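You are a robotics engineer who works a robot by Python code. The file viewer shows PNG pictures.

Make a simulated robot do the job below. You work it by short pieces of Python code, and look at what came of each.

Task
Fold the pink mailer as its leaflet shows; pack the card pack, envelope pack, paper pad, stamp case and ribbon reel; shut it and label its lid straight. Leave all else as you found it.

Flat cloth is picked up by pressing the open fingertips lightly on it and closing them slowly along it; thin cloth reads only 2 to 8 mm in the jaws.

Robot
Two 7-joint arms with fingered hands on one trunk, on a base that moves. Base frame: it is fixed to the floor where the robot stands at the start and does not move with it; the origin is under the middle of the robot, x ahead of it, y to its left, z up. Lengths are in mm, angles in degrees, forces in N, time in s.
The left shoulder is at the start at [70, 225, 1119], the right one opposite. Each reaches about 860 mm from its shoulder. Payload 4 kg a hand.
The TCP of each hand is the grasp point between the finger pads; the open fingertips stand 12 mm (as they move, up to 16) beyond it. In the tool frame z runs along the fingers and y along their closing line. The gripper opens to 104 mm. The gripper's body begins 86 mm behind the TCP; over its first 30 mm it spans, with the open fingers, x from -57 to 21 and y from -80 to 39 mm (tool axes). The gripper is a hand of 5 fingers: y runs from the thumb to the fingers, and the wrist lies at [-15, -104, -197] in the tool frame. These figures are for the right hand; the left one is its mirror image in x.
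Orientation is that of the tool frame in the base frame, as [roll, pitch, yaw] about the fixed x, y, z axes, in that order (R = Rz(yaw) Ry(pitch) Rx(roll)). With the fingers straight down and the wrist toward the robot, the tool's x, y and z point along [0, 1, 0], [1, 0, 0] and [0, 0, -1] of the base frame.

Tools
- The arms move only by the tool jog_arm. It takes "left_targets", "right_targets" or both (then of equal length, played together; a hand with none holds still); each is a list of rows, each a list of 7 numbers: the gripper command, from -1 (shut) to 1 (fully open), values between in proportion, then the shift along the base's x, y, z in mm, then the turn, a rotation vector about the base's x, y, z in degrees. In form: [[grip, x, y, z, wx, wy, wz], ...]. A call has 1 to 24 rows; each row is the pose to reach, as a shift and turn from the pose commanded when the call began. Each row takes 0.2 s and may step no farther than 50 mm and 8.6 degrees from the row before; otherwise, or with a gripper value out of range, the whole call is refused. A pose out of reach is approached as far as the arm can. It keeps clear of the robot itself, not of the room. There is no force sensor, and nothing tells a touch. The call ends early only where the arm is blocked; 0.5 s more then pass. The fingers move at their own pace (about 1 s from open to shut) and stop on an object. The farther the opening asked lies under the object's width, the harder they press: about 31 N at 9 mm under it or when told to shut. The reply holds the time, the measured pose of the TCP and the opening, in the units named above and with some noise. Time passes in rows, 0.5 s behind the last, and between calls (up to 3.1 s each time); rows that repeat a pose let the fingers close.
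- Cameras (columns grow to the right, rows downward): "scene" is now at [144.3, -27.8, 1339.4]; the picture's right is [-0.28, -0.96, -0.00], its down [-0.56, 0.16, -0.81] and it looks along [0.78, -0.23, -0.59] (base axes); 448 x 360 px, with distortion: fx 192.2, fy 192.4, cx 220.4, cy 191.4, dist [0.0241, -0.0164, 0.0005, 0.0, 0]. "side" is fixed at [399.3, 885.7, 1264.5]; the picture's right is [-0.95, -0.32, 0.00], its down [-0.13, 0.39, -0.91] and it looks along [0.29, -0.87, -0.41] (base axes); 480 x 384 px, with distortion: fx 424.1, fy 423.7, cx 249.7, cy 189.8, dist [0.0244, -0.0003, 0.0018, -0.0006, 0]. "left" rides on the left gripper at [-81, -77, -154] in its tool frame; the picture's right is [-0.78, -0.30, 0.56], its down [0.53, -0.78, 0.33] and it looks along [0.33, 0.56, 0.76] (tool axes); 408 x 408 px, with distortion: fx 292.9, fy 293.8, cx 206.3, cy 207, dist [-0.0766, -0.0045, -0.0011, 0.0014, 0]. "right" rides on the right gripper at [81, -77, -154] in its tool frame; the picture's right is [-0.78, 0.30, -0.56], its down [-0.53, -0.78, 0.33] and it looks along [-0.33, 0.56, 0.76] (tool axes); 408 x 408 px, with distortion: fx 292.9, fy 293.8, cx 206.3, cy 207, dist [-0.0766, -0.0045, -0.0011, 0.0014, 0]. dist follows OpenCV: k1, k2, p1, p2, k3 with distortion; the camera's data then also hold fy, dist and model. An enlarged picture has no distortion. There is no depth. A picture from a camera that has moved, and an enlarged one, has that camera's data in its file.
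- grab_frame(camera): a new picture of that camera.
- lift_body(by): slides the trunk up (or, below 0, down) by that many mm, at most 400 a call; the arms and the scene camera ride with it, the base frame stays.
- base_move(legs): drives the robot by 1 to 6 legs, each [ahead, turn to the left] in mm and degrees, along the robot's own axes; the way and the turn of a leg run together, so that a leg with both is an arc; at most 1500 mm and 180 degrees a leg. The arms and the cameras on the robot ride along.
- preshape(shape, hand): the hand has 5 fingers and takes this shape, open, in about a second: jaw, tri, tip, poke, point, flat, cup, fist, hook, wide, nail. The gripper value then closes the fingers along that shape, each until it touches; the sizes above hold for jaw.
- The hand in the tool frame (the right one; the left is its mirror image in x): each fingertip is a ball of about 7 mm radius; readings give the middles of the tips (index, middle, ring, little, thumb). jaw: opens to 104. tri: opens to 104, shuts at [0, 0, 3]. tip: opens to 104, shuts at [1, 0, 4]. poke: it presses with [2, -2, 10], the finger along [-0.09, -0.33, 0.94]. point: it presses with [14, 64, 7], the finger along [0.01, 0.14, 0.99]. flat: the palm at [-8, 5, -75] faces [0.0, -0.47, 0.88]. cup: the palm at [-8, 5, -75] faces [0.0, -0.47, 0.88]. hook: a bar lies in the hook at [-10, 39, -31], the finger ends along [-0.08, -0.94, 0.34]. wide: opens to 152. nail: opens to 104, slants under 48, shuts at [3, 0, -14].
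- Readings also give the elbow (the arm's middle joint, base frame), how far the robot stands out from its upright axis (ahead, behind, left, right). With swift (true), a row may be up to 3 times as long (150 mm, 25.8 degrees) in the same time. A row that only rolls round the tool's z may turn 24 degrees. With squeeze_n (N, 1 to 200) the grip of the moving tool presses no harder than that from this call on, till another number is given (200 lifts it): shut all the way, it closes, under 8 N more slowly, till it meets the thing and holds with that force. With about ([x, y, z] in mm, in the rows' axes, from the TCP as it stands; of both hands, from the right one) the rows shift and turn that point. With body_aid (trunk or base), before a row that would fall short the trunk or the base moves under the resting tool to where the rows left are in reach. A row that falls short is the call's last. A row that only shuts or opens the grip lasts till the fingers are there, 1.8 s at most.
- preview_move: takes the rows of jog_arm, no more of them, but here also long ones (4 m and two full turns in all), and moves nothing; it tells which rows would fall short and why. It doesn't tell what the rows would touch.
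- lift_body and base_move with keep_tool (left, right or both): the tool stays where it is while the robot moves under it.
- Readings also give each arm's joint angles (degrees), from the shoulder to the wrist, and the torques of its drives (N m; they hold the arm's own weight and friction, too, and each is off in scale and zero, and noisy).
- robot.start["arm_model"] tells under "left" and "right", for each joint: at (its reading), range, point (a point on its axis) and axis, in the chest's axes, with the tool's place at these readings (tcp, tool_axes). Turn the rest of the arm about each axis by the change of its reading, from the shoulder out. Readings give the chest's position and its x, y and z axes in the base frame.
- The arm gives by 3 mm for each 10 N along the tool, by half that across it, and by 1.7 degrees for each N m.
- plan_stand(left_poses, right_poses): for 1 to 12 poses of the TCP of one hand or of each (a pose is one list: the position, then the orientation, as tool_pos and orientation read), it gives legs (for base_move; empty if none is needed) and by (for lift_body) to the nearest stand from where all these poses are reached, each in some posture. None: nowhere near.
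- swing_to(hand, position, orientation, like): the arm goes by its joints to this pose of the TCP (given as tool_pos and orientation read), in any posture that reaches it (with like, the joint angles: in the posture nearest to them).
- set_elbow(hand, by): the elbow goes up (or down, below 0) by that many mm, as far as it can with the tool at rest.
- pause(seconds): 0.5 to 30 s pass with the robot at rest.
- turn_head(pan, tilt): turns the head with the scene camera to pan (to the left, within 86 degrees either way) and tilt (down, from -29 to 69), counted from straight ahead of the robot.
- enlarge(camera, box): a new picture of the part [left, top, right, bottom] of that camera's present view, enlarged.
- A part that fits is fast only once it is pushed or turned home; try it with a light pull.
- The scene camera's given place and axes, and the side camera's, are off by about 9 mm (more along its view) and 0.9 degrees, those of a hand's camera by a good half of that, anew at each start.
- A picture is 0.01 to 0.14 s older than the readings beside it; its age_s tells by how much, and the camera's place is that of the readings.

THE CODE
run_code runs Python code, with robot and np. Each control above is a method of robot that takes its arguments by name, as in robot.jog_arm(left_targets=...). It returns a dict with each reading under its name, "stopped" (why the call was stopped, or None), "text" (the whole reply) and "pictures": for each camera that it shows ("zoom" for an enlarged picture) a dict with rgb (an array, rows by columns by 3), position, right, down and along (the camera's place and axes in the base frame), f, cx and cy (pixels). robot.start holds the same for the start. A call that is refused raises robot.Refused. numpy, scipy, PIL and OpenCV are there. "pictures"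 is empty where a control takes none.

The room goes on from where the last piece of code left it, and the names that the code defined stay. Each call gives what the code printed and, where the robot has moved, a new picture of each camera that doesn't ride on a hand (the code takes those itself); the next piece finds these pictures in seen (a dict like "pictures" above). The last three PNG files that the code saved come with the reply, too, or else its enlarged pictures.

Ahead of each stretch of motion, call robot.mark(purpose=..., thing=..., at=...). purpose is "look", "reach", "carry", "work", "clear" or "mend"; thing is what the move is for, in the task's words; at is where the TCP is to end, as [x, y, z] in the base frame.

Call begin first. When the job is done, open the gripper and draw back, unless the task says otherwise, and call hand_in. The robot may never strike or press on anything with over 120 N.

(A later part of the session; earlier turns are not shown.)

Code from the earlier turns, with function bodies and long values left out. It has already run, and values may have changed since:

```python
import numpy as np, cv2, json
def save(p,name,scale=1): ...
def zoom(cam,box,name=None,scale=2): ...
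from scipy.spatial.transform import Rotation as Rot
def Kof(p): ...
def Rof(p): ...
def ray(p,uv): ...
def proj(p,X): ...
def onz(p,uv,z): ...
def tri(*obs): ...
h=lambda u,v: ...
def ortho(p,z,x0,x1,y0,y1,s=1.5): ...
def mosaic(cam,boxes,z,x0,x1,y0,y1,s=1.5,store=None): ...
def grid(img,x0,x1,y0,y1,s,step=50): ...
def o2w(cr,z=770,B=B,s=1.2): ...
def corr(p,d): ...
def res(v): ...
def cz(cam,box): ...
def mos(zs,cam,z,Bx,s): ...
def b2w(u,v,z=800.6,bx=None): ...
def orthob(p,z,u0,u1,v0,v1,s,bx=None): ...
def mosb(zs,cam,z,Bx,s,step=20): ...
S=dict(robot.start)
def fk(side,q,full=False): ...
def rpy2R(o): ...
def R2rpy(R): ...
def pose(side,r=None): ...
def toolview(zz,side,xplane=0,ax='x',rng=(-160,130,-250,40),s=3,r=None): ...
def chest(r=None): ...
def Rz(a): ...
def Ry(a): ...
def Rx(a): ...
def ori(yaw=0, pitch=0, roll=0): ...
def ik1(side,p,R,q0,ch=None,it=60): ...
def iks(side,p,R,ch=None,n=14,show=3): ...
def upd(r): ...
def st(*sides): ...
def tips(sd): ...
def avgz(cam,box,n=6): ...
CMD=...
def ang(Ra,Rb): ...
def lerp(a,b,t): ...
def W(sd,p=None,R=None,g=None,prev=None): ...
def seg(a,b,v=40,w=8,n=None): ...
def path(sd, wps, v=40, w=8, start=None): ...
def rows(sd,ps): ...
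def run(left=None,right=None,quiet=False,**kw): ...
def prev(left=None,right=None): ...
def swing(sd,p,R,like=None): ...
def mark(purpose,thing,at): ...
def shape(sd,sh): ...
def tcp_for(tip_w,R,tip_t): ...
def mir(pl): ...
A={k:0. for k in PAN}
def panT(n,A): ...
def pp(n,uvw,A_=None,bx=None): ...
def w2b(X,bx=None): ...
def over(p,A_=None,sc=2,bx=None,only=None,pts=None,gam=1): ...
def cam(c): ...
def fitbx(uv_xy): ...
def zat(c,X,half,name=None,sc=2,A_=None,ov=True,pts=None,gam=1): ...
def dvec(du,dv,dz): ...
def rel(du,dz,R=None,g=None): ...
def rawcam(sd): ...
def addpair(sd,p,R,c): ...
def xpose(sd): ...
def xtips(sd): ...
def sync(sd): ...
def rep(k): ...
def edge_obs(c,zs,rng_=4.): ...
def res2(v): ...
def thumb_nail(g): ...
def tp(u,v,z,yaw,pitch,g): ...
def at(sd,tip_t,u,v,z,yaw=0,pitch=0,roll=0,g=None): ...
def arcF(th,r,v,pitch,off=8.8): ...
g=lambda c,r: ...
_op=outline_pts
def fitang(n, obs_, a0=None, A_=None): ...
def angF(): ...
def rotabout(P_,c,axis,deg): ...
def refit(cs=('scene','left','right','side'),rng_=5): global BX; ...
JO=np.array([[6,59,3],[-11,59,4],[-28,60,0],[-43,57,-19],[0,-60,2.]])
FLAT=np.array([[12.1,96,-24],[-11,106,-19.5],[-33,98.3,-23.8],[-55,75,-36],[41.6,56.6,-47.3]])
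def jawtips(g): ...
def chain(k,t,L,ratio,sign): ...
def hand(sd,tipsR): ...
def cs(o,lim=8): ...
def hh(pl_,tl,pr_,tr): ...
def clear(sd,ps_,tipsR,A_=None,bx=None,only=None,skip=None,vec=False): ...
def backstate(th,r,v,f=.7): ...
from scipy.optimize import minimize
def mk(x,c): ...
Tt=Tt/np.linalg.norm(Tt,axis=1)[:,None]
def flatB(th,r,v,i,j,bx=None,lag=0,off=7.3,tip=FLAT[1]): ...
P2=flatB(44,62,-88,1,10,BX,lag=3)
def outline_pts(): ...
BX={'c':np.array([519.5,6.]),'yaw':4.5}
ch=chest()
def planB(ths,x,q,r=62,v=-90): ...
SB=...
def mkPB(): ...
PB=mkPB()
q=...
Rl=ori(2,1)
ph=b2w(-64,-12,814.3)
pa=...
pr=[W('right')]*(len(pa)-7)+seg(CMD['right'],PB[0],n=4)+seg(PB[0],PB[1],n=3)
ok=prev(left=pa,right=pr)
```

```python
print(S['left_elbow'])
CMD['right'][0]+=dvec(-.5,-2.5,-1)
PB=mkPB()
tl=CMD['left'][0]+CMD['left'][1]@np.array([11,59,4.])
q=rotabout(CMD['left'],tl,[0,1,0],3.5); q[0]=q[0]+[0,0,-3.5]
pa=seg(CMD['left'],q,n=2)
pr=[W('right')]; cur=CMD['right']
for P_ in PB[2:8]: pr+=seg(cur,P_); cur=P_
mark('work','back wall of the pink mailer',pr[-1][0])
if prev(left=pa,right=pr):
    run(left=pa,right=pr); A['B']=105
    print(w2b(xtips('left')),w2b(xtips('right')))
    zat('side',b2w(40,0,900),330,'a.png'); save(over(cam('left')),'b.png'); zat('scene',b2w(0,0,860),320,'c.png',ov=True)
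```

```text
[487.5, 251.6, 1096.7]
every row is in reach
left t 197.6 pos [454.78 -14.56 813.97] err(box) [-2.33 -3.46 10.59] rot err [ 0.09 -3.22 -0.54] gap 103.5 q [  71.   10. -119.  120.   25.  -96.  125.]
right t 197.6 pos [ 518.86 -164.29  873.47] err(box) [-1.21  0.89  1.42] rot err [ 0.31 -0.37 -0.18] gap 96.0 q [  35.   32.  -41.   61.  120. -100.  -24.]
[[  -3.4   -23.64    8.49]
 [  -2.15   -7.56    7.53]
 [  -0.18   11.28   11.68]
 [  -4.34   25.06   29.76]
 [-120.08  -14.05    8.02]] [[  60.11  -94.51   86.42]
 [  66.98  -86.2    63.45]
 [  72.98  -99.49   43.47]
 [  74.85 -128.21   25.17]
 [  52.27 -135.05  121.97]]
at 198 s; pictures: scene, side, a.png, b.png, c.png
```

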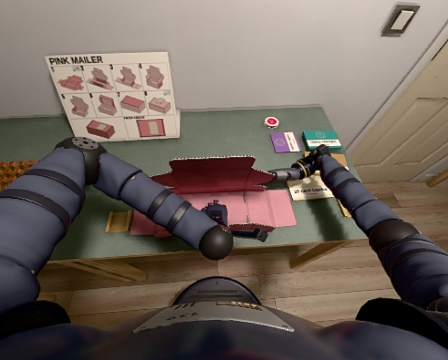

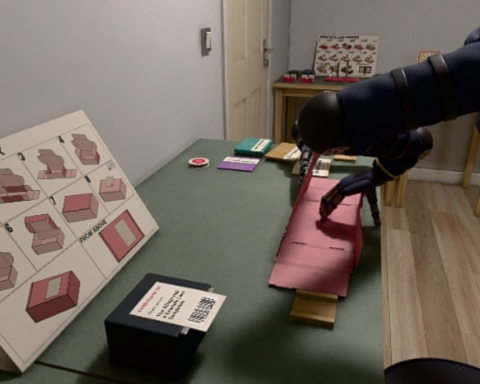

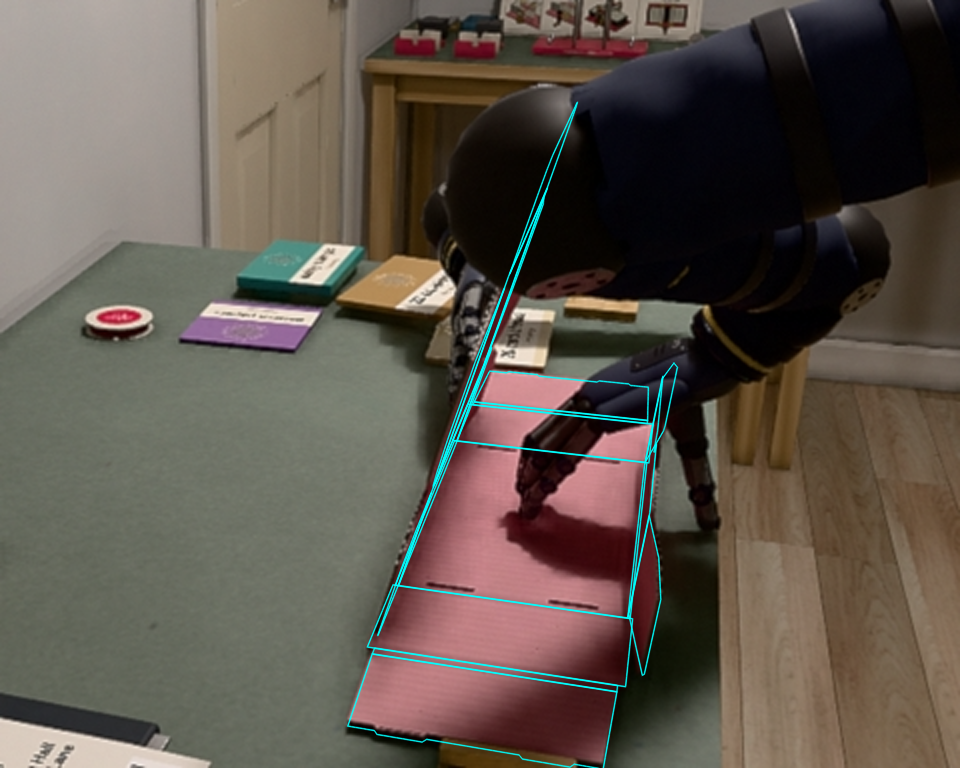

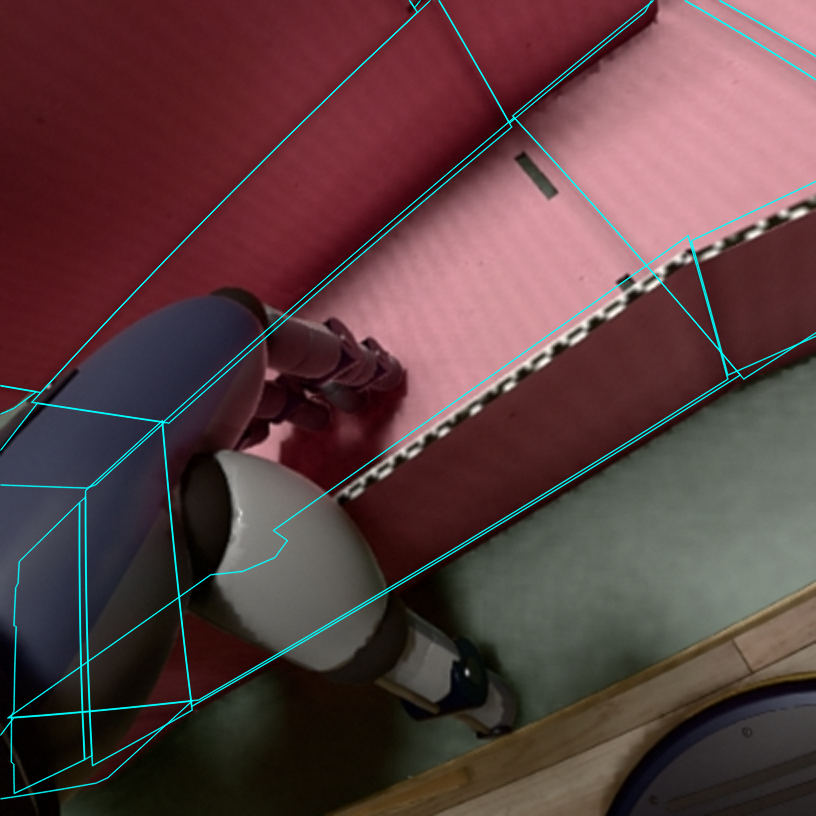

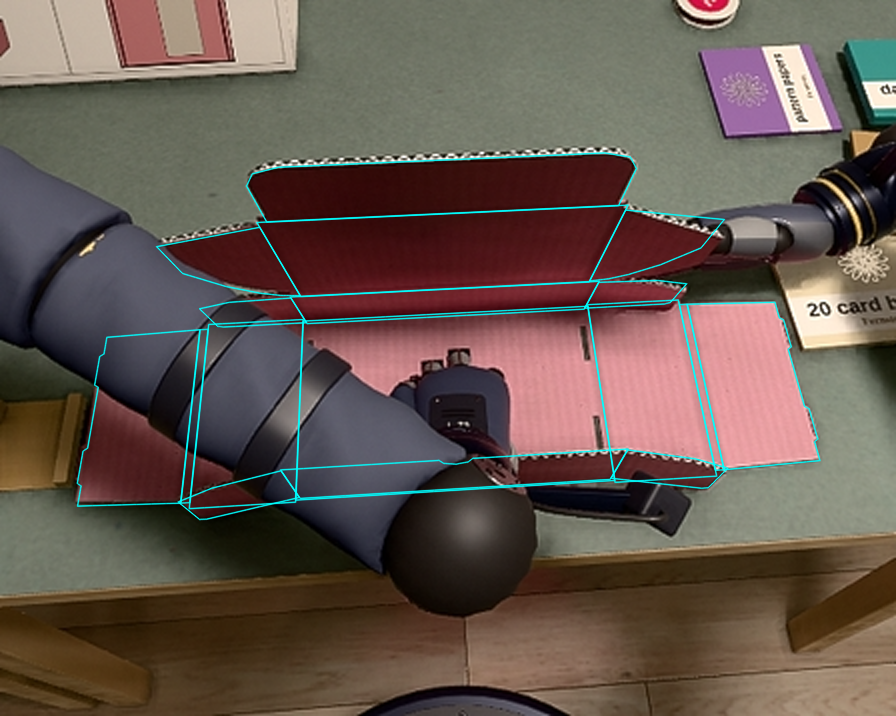

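```python
SB[8:]=[(113,-14,10,4),(121,-16,10,6),(128,-18,10,8),(134,-19,10,10),(139,-20,10,12)]; PB=mkPB()
pr=[]; cur=CMD['right']
for P_ in PB[8:]: pr+=seg(cur,P_); cur=P_
mark('work','back wall of the pink mailer',pr[-1][0])
if prev(right=pr):
    run(right=pr); A['B']=136; rep('left')
    print(w2b(xtips('right')))
    zat('side',b2w(0,0,880),250,'a.png'); save(over(cam('right')),'b.png'); zat('scene',b2w(0,0,860),320,'c.png',ov=True)
```

```text
every row is in reach
right t 199.1 pos [ 498.66 -173.09  842.05] err(box) [0.76 1.11 4.55] rot err [ 0.96 -0.5  -0.59] gap 96.0 q [ 30.  38. -39.  75. 111. -92. -39.]
left t 199.1 pos [458.21 -14.19 812.49] err(box) [ 1.11 -3.27  9.12] rot err [-0.09 -3.21 -0.48] gap 104.1 q [  71.   10. -119.  120.   25.  -96.  125.]
[[  26.63  -94.15   75.94]
 [  39.09  -86.27   54.94]
 [  50.56  -98.99   38.33]
 [  61.56 -128.96   24.53]
 [   4.84 -133.95  105.68]]
at 199 s; pictures: scene, side, a.png, b.png, c.png
```

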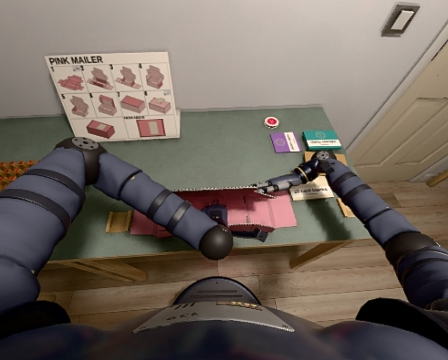

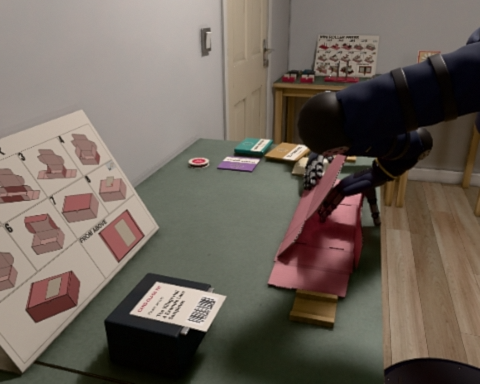

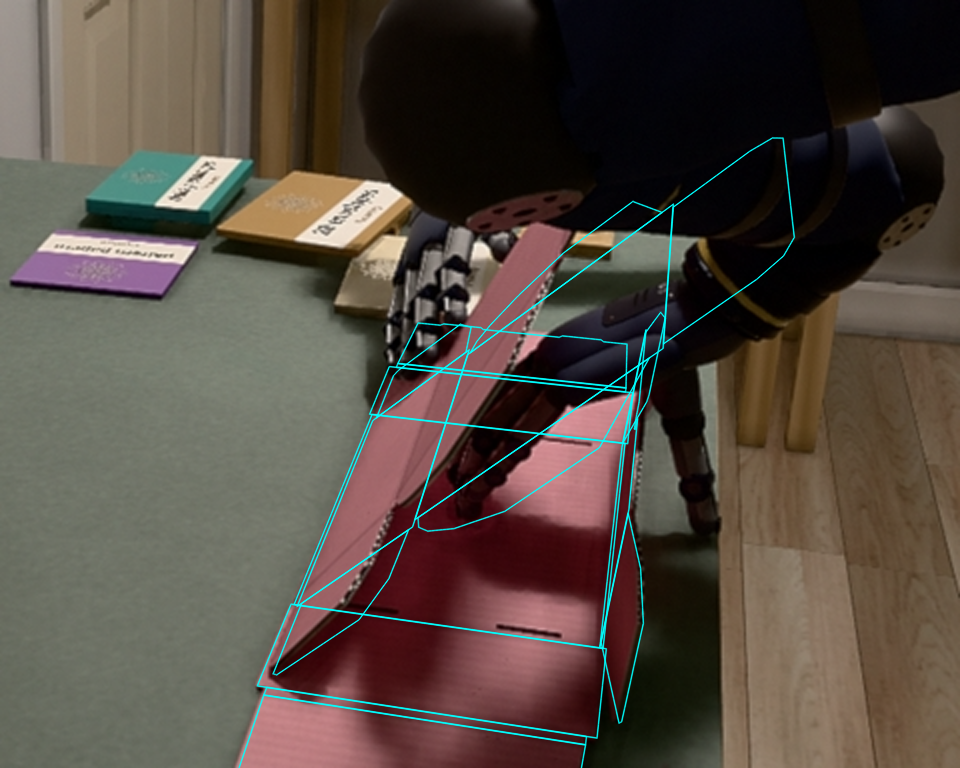

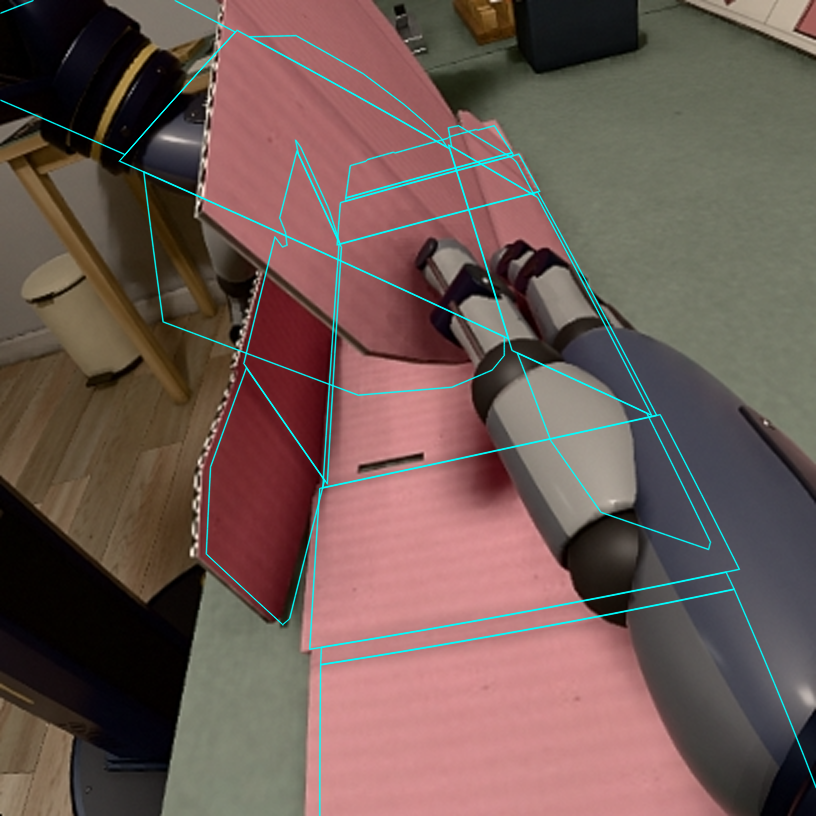

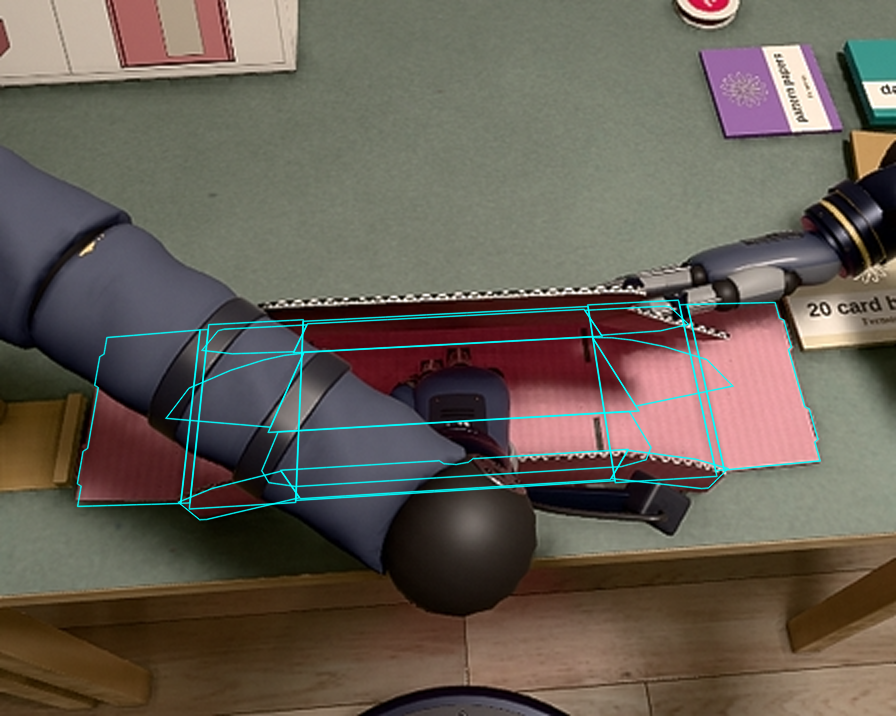

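```python
pr=[]; cur=CMD['right']
for th,l in ((143,17),(148,22)):
    P_=flatB(th,61,-86,-20,10,lag=l); pr+=seg(cur,P_); cur=P_
if prev(right=pr):
    run(right=pr); A['B']=138; A['lid']=-22
    print(w2b(xtips('right')))
    zat('side',b2w(20,60,850),150,'a.png'); save(over(cam('left')),'b.png')
```

```text
every row is in reach
right t 200.0 pos [ 495.05 -171.97  836.89] err(box) [3.45 0.42 5.87] rot err [ 1.57 -1.12 -1.07] gap 96.0 q [ 29.  38. -39.  75. 111. -92. -39.]
[[  21.14  -93.68   69.87]
 [  32.59  -85.94   48.85]
 [  47.36 -100.76   35.39]
 [  58.43 -128.11   21.11]
 [   2.25 -133.54  100.73]]
at 201 s; pictures: scene, side, a.png, b.png
```

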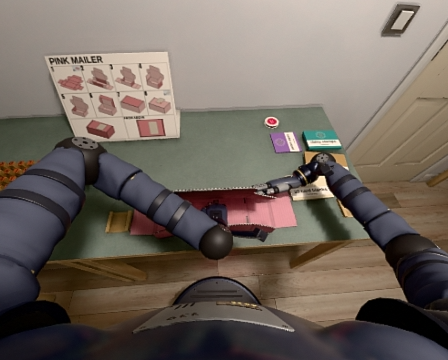

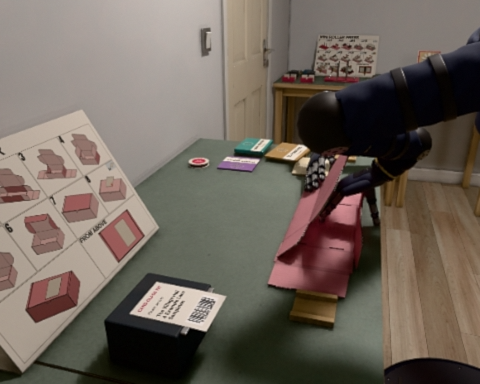

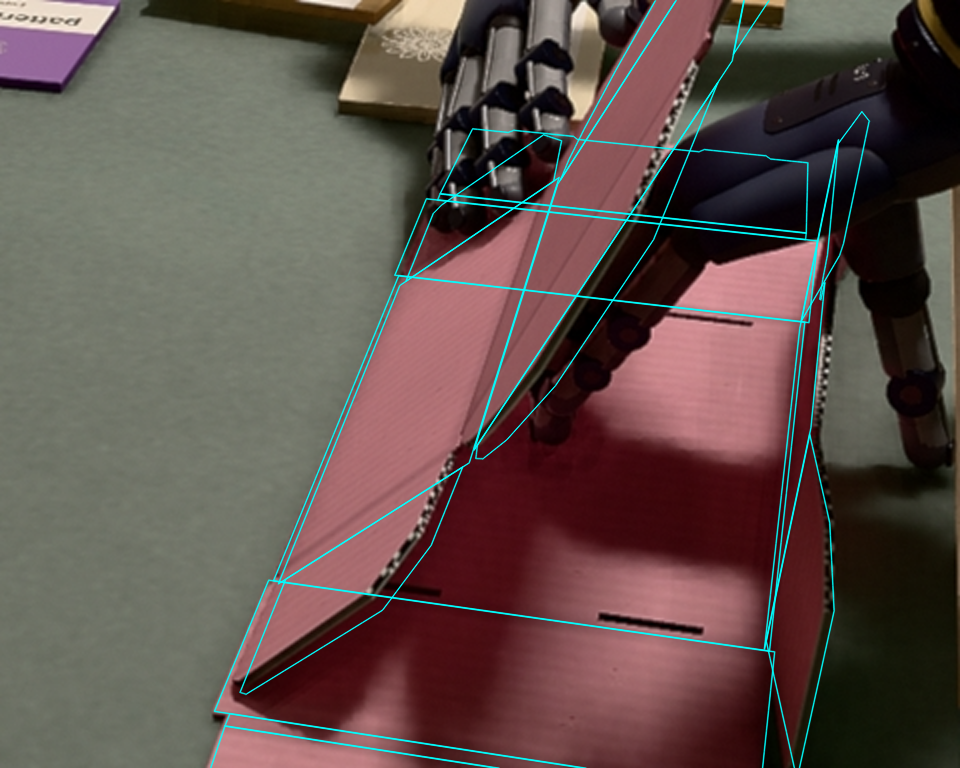

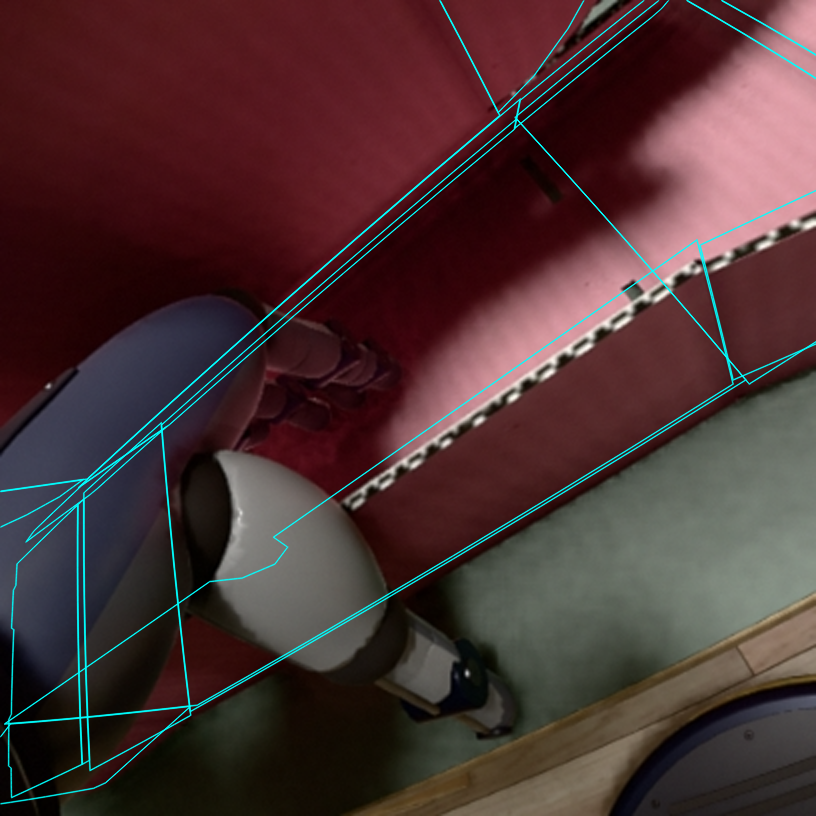

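```python
upd(robot.pause(seconds=14))
pr=[]; cur=CMD['right']
for th,i,j,l,v_ in ((134,-19,10,16,-88),(118,-16,10,10,-90),(102,-13,9,4,-94),(88,-10,7,-2,-100),(76,-7,5,-8,-110),(66,-5,3,-12,-125)):
    P_=flatB(th,61,v_,i,j,lag=l); pr+=seg(cur,P_); cur=P_
print(cs(clear('right',cur,FLAT,{'B':78,'lid':-12})))
mark('clear','back wall of the pink mailer',cur[0])
if prev(right=pr):
    run(right=pr); A['B']=78; A['lid']=-12
    zat('side',b2w(40,60,890),220,'a.png'); save(over(cam('left')),'b.png'); zat('scene',b2w(0,0,860),320,'c.png',ov=True)
```

```text
table:6(little) things:-5(wrist)
every row is in reach
right t 217.5 pos [ 559.51 -192.88  883.21] err(box) [-1.22  0.48 -1.02] rot err [-0.   -0.69 -0.08] gap 96.0 q [  43.   23.  -39.   28.  125. -114.  -16.]
at 219 s; pictures: scene, side, a.png, b.png, c.png
```

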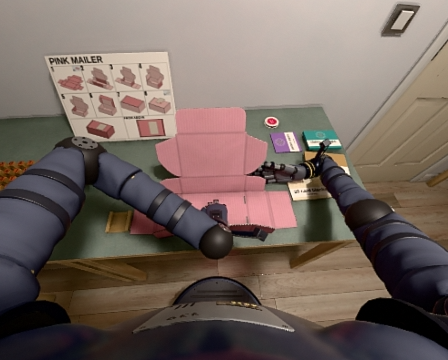

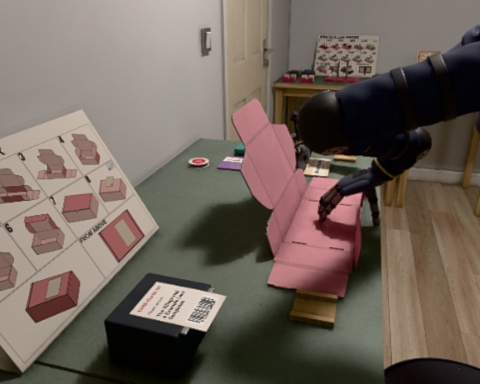

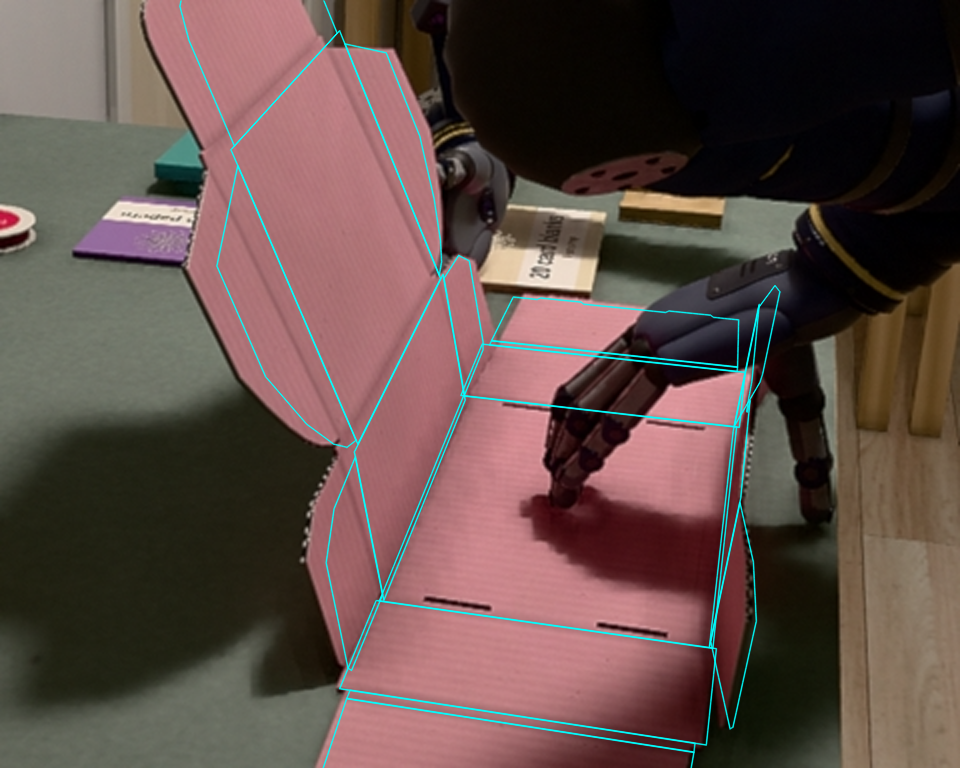

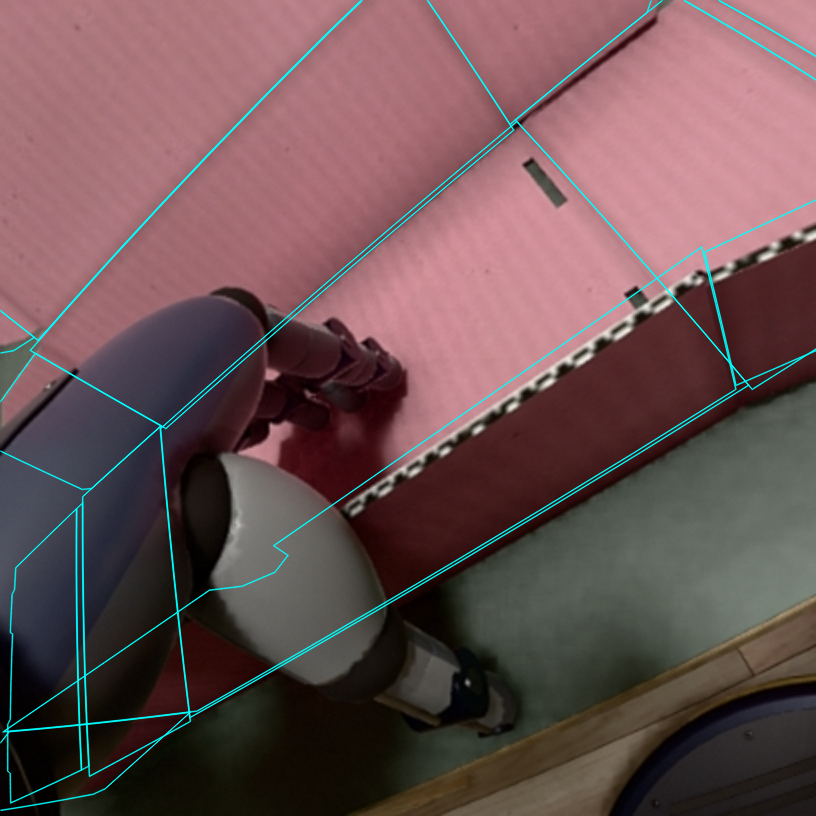

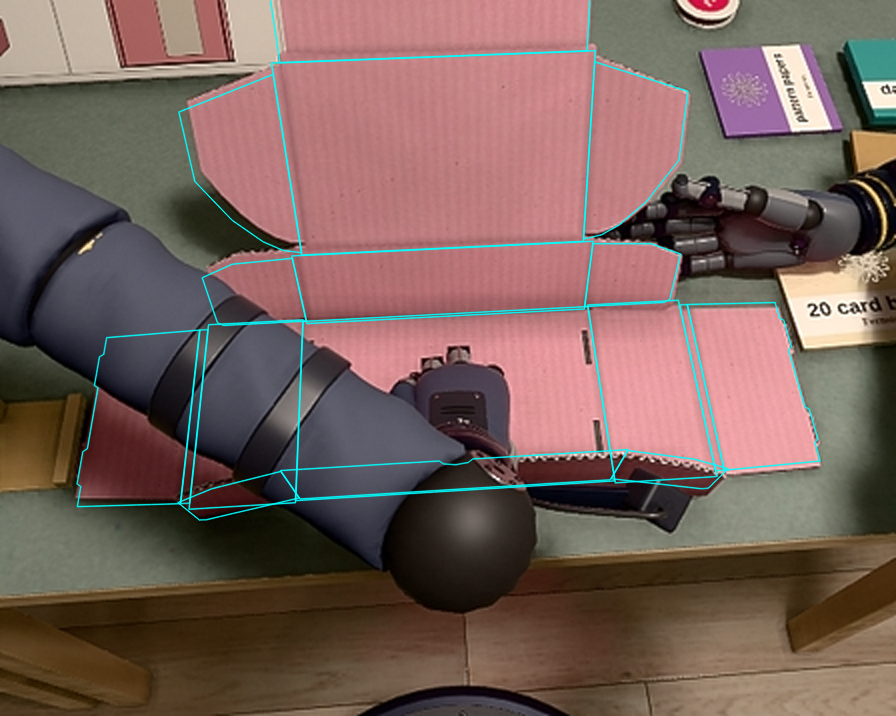

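```python
za=zat('side',b2w(40,60,890),220); zc=zat('scene',b2w(0,0,860),320)
x=fitang(['B','lid'],[(za,h(337,447),'B',(150,113)),(za,h(201,155),'lid',(295.5,105.5)),(zc,h(273,62),'lid',(295.5,105.5)),(zc,h(594,45),'lid',(295.5,-105.5))],[73,-10])
A['B'],A['lid']=x; A['F']=82; A['eBL']=-3; A['fR']=8
def flatR(head,down,roll):
    # flat right hand: fingers toward 'head', dipping by 'down'; roll 0 palm down, 90 palm toward its left (thumb up)
    d=np.array([np.cos(np.radians(down)),0,-np.sin(np.radians(down))]); n=np.array([-np.sin(np.radians(down)),0,-np.cos(np.radians(down))])
    n=Rot.from_rotvec(d*np.radians(roll)).as_matrix()@n
    return Rz(BX['yaw']+head)@np.array([np.cross(d,n),d,n]).T@Tt
print(flatR(90,0,90)@Tt[2],flatR(90,0,90)[:,0])
def earpose(sd,en,psi,R,tipsR,tip,r0,z0,A_=None):
    AA={**(A_ or {}),en:psi}; su=-1 if en[1]=='F' else 1; sv=1 if en[2]=='L' else -1
    t=np.array(tipsR[tip],float)*([-1,1,1] if sd=='left' else 1)
    c=pp(en,(su*(74.5+z0),sv*(113+r0),-10.3),AA); n=c-pp(en,(su*(74.5+z0),sv*(113+r0),0),AA); n/=np.linalg.norm(n)
    P_=[tcp_for(c+45*n,R,t),R,1.]
    for k in range(40):
        d=clear(sd,P_,tipsR,AA,only=[en])[en][0]
        if d<.1: break
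        P_[0]=P_[0]-n*min(d,6)
    return P_,AA
def ckq(sd,ps_,q=None):
    q=np.array(S[sd+'_joint angles']) if q is None else q; out=[]
    for P_ in ps_: q,ok=ik1(sd,P_[0],P_[1],q); out.append((ok,np.round(q)))
    return out
EB=[]
for psi,hd,dn,rl,r0,z0,Bw in ((0,86,14,75,56,55,73),(20,86,16,72,57,54,78),(45,86,18,68,58,52,80),(70,86,20,62,58,50,78),(95,84,20,56,58,48,73),(120,80,20,52,58,46,70),(138,78,20,50,60,45,68),(152,76,20,50,62,45,67)):
    P_,AA=earpose('right','eBR',psi,flatR(hd,dn,rl),FLAT,1,r0,z0,{'B':Bw}); EB.append(P_)
    print(psi,np.round(w2b(P_[0]+P_[1]@FLAT[1])),cs(clear('right',P_,FLAT,AA),6),hh(CMD['left'],JO,P_,FLAT))
for o in ckq('right',EB): print(o)
zoom('scene',[270,120,380,225],'a.png',2)
```

```text
{'B': np.float64(72.8), 'lid': np.float64(-8.6)} res 4.3
[-1.   -0.05 -0.  ] [-0. -0.  1.]
0 [ 100. -169.   48.] eBR:-0(middletip) 161(index-middletip)
20 [  75. -170.   54.] eBR:-0(middletip) 150(index-middletip)
45 [  49. -160.   56.] eBR:0(middletip) 131(index-middletip)
70 [  35. -141.   58.] eBR:0(middletip) 108(index-indextip)
95 [  33. -117.   62.] eBR:-0(middletip) 84(index-indextip)
120 [ 39. -92.  60.] eBR:-0(middletip) 62(index-indextip)
138 [ 48. -74.  58.] eBR:0(middletip) 51(index-indextip)
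152 [ 55. -64.  56.] eBR:0(ringtip) 48(index-indextip)
(True, array([ 31.,  39., -35.,  59., 121., -95., -28.]))
(True, array([ 26.,  44., -33.,  69., 121., -91., -27.]))
(True, array([ 21.,  47., -32.,  79., 120., -86., -28.]))
(True, array([ 18.,  49., -32.,  86., 117., -81., -29.]))
(True, array([ 16.,  48., -32.,  91., 114., -76., -30.]))
(True, array([ 14.,  47., -32.,  96., 110., -69., -29.]))
(True, array([ 14.,  45., -33.,  97., 107., -66., -28.]))
(True, array([ 14.,  44., -34.,  98., 105., -63., -25.]))
at 222 s; pictures: a.png
```

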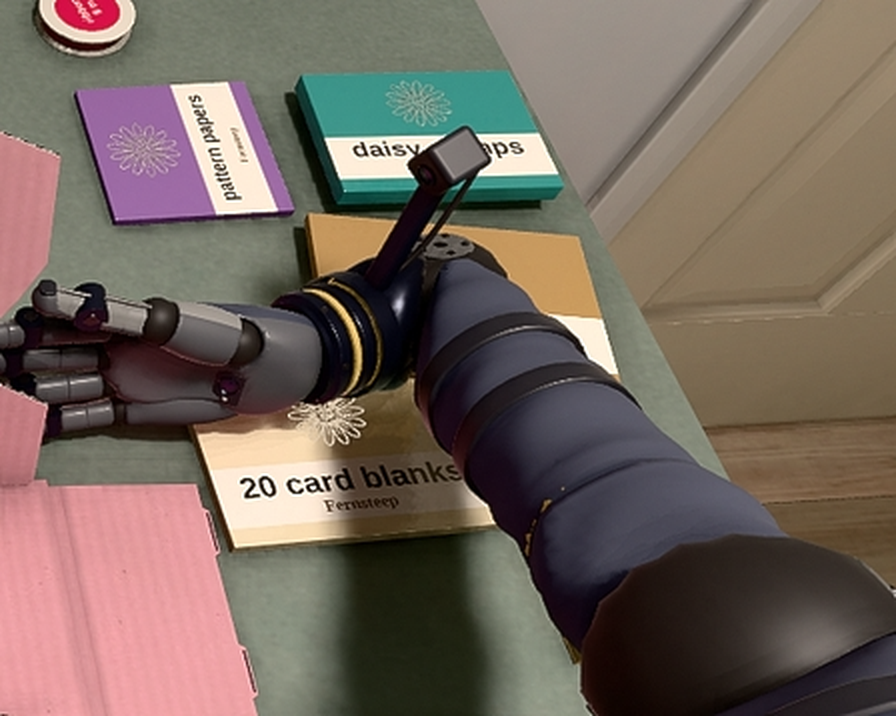

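```python
EB=[]
for psi,hd,dn,rl,r0,z0,Bw in ((0,86,12,78,56,55,73),(20,86,16,72,57,52,79),(45,86,18,68,58,46,82),(70,86,20,62,58,38,80),(95,84,20,56,58,31,73),(120,80,20,52,58,27,70),(138,78,20,50,61,26,68),(154,76,20,50,63,26,67)):
    P_,AA=earpose('right','eBR',psi,flatR(hd,dn,rl),FLAT,1,r0,z0,{'B':Bw}); EB.append(P_)
    print(psi,np.round(w2b(P_[0]+P_[1]@FLAT[1])),cs(clear('right',P_,FLAT,AA),6))
def chainp(cur,L,v=22,w=8):
    out=[]
    for P_ in L: out+=seg(cur,P_,v,w); cur=P_
    return out
pre=[EB[0][0]+dvec(6,0,0),EB[0][1],1]
pr=chainp(CMD['right'],[pre]+EB[1:],v=18)
for P_ in pr[:5]: print(cs(clear('right',P_,FLAT),4))
mark('work','right back ear of the pink mailer',pr[-1][0])
if prev(right=pr):
    run(right=pr); A['eBR']=152
    save(over(cam('left'),{'B':68}),'b.png'); zat('scene',b2w(20,-100,850),140,'c.png',ov=True,A_={'B':68}); zat('side',b2w(40,-60,860),130,'a.png',A_={'B':68})
```

```text
0 [ 100. -169.   48.] eBR:0(middletip)
20 [  73. -170.   52.] eBR:-0(middletip)
45 [  46. -160.   49.] eBR:-0(middletip)
70 [  31. -143.   45.] eBR:0(indextip)
95 [  28. -117.   45.] eBR:-0(middletip)
120 [ 32. -92.  43.] eBR:0(middletip)
138 [ 40. -74.  40.] eBR:0(middletip)
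154 [ 48. -62.  38.] eBR:0(ringtip)


eBR:4(indextip)

eBR:-7(middletip)
every row is in reach
right t 226.0 pos [ 482.18 -120.48  822.27] err(box) [ 0.78 -0.28  0.01] rot err [ 0.26 -0.46  0.01] gap 96.0 q [ 13.  44. -35.  96. 106. -61. -28.]
at 228 s; pictures: scene, side, b.png, c.png, a.png
```

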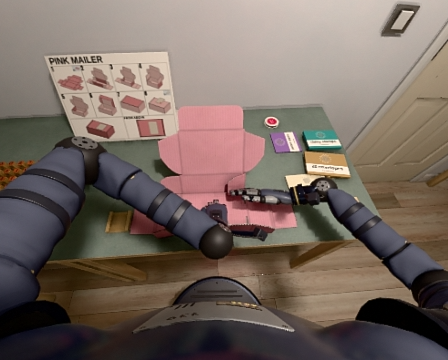

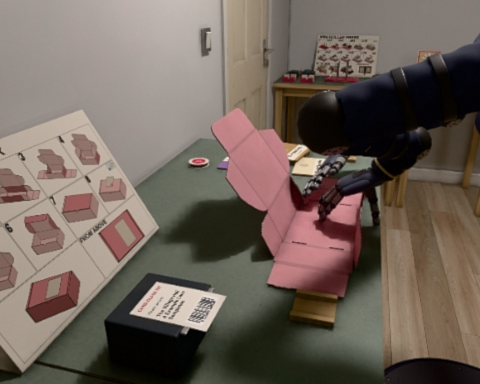

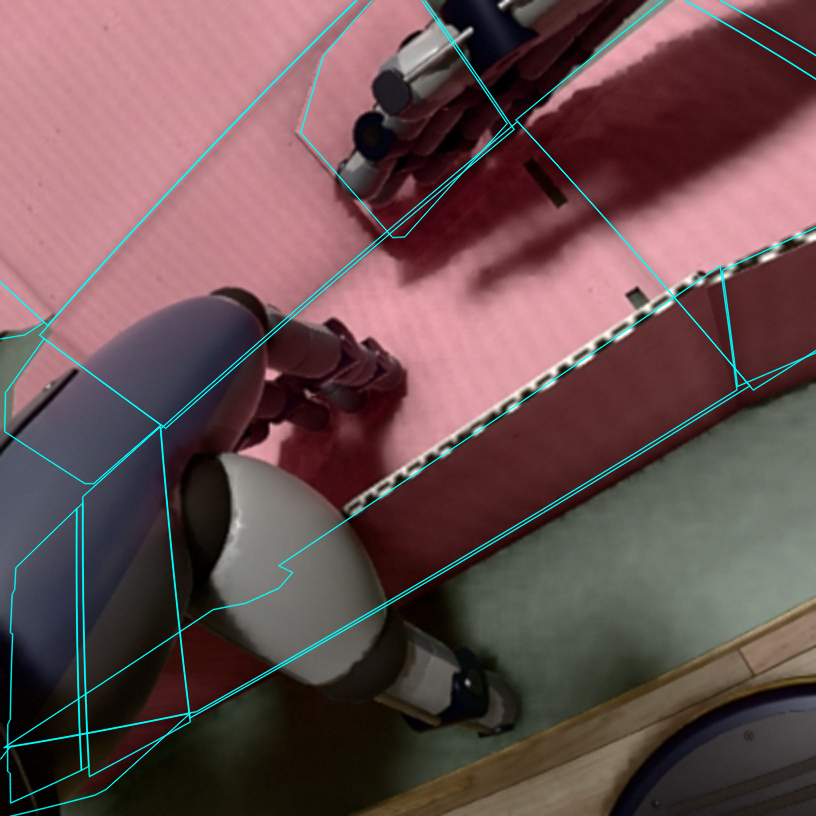

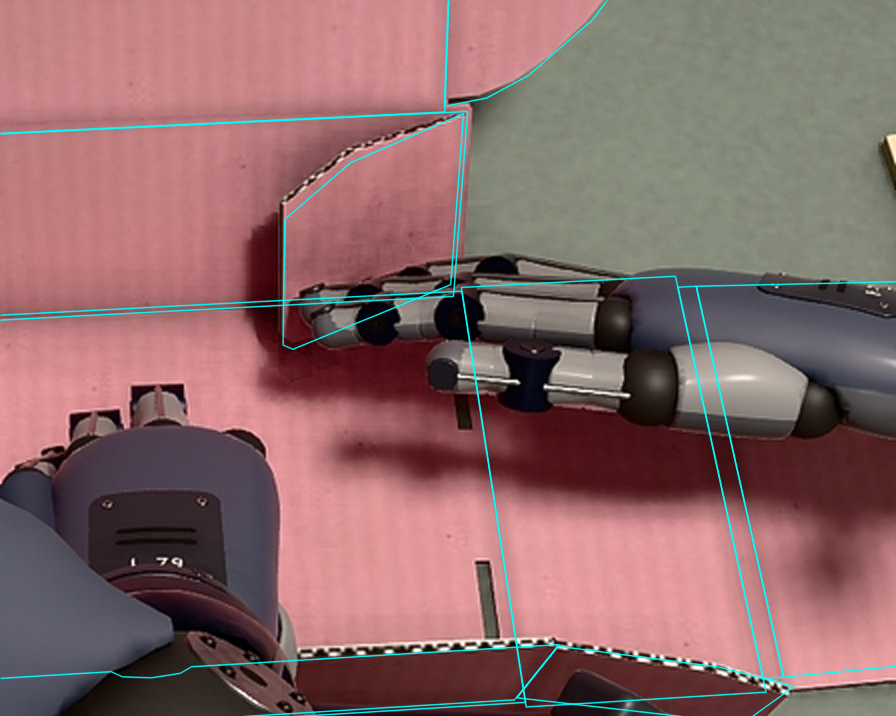

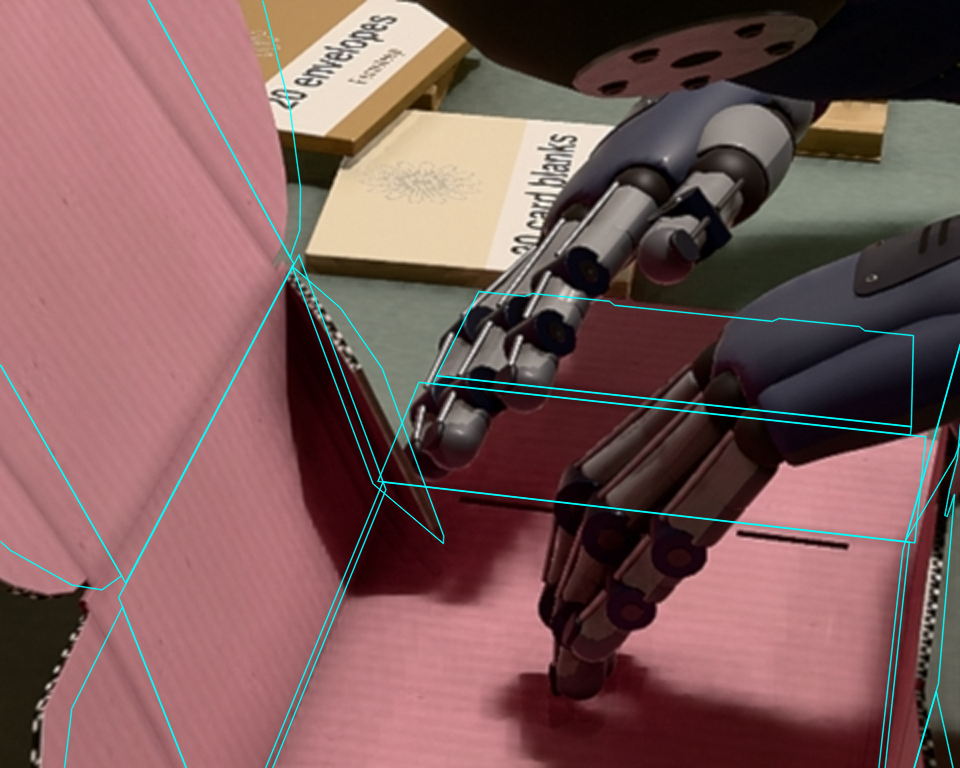

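```python
A['eBR']=78; A['B']=72
back=[EB[5],EB[4],EB[3]]
R1=flatR(92,18,72)
via=[[tcp_for(b2w(10,-178,852),R1,FLAT[1]),R1,1],[tcp_for(b2w(-50,-203,856),flatR(94,16,80),FLAT[1]),flatR(94,16,80),1],[tcp_for(b2w(-106,-200,856),flatR(94,15,86),FLAT[1]),flatR(94,15,86),1]]
EF=[]
for psi,hd,dn,rl,r0,z0,Fw in ((-14,94,14,88,56,52,82),(15,94,16,90,57,50,86),(42,94,18,92,58,44,88),(70,96,20,95,58,38,87),(95,98,20,98,58,33,82),(120,101,20,100,58,30,79),(138,104,20,102,61,29,77),(153,106,20,104,63,29,76)):
    P_,AA=earpose('right','eFR',psi,flatR(hd,dn,rl),FLAT,1,r0,z0,{'F':Fw}); EF.append(P_)
    print(psi,np.round(w2b(P_[0]+P_[1]@FLAT[1])),cs(clear('right',P_,FLAT,AA),6),hh(CMD['left'],JO,P_,FLAT))
pre=[EF[0][0]+dvec(-4,0,0),EF[0][1],1]
pr1=chainp(CMD['right'],back,v=25)+chainp(back[-1],via+[pre],v=32)
for P_ in pr1[4:]: print(cs(clear('right',P_,FLAT),4),end='|')
pr2=chainp(pre,EF[1:],v=18)
if prev(right=pr1+pr2):
    mark('reach','right front ear of the pink mailer',pre[0]); run(right=pr1)
    zat('scene',b2w(0,-110,850),170,'a.png',ov=True); save(over(cam('left')),'b.png')
```

```text
-14 [-111. -163.   46.] eFR:0(middle) 85(camera-indextip)
15 [ -72. -170.   49.] eFR:-0(middletip) 98(camera-indextip)
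42 [ -44. -162.   44.] eFR:-0(middletip) iR:5(littletip) 110(camera-thumbtip)
70 [ -25. -141.   39.] eFR:0(middletip) oR:3(littletip) sR:3(littletip) 102(index-indextip)
95 [ -21. -117.   39.] eFR:-0(middletip) oR:4(littletip) 77(index-indextip)
120 [-27. -92.  38.] eFR:0(middletip) oR:3(littletip) 53(index-indextip)
138 [-35. -74.  37.] table:6(littletip) base:5(littletip) eFR:0(middletip) oR:3(littletip) 36(palm-indextip)
153 [-46. -61.  35.] table:4(littletip) base:1(littletip) eFR:-0(middletip) oR:3(littletip) 27(palm-indextip)
eBR:-4(middletip)|||||||||||every row is in reach
right t 233.2 pos [ 331.44 -238.76  870.24] err(box) [-2.75  0.52 -3.16] rot err [ 0.14 -0.45  0.2 ] gap 96.0 q [ -2.  64. -33.  96. 134. -82. -26.]
at 234 s; pictures: scene, side, a.png, b.png
```

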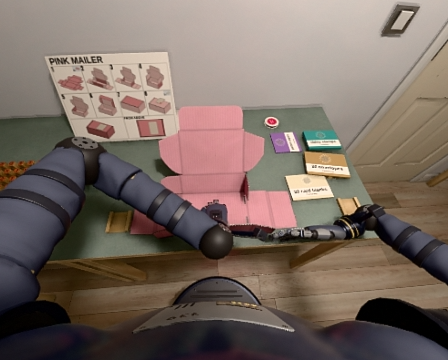

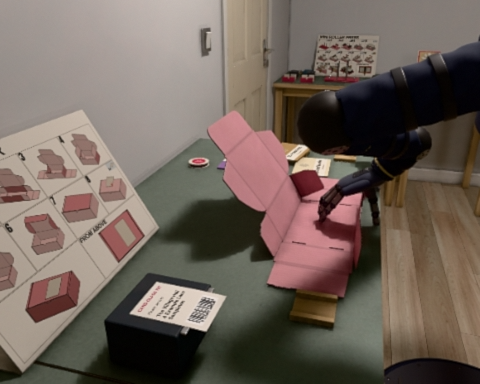

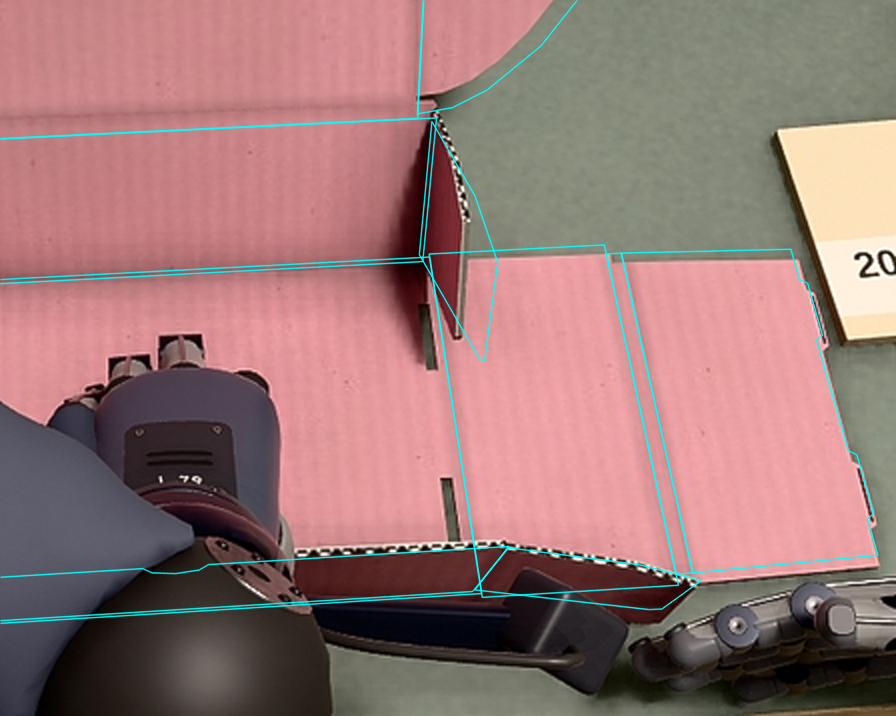

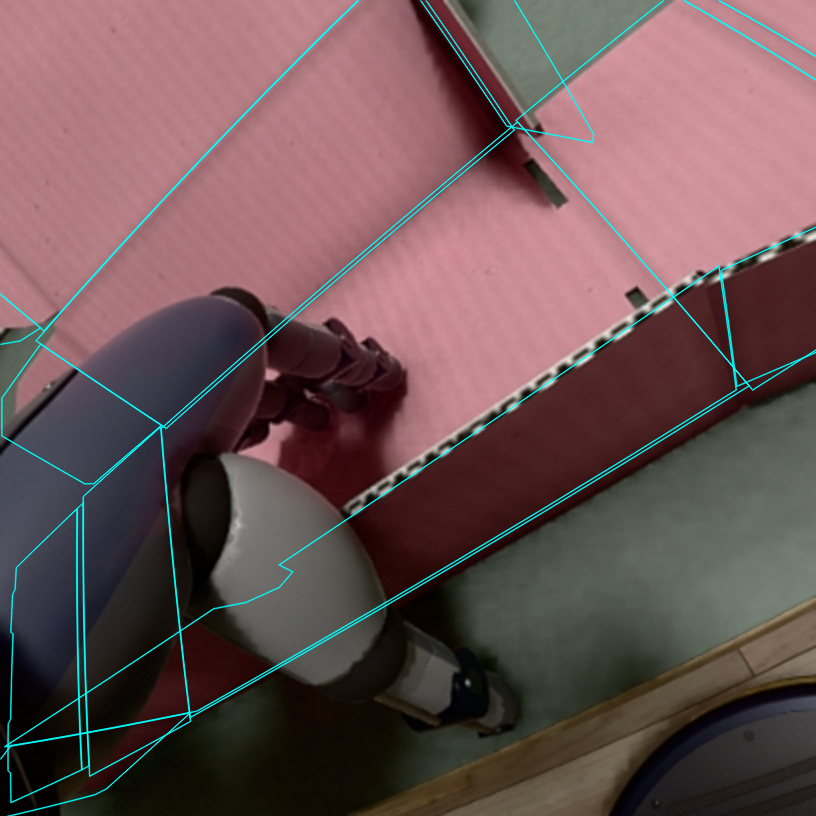

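```python
A['eBR']=88; A['B']=66; A['lid']=-8
CMD['right'][0]+=dvec(-1.5,0,-2)
Pl,_=earpose('right','eFR',147,flatR(105,20,103),FLAT,1,62,31,{'F':77})
pr2=chainp(CMD['right'],EF[1:7]+[Pl],v=18)
mark('work','right front ear of the pink mailer',Pl[0]); run(right=pr2)
zat('scene',b2w(-20,-100,850),150,'a.png',ov=True,A_={'eFR':147,'F':77})
upd(robot.pause(seconds=2))
R1=flatR(92,20,85)
pr=chainp(CMD['right'],[EF[5],EF[4],EF[3],[tcp_for(b2w(-28,-185,862),R1,FLAT[1]),R1,1],[tcp_for(b2w(-25,-225,890),flatR(88,25,70),FLAT[1]),flatR(88,25,70),1]],v=28)
mark('clear','right front ear of the pink mailer',pr[-1][0]); run(right=pr)
A['eFR']=84; A['F']=79
zat('scene',b2w(0,-110,850),170,'b.png',ov=True); save(over(cam('right')),'c.png')
```

```text
right t 237.5 pos [ 419.98 -138.71  892.42] err(box) [0.74 0.7  0.34] rot err [-0.07 -0.46 -0.17] gap 96.0 q [ 24.  44. -45.  89. 121. -89.   7.]
right t 241.6 pos [ 422.72 -292.02  903.25] err(box) [1.52 0.71 0.63] rot err [ 0.31 -0.43  0.33] gap 96.0 q [ 10.  67. -28.  94. 127. -84. -27.]
at 243 s; pictures: scene, side, a.png, b.png, c.png
```

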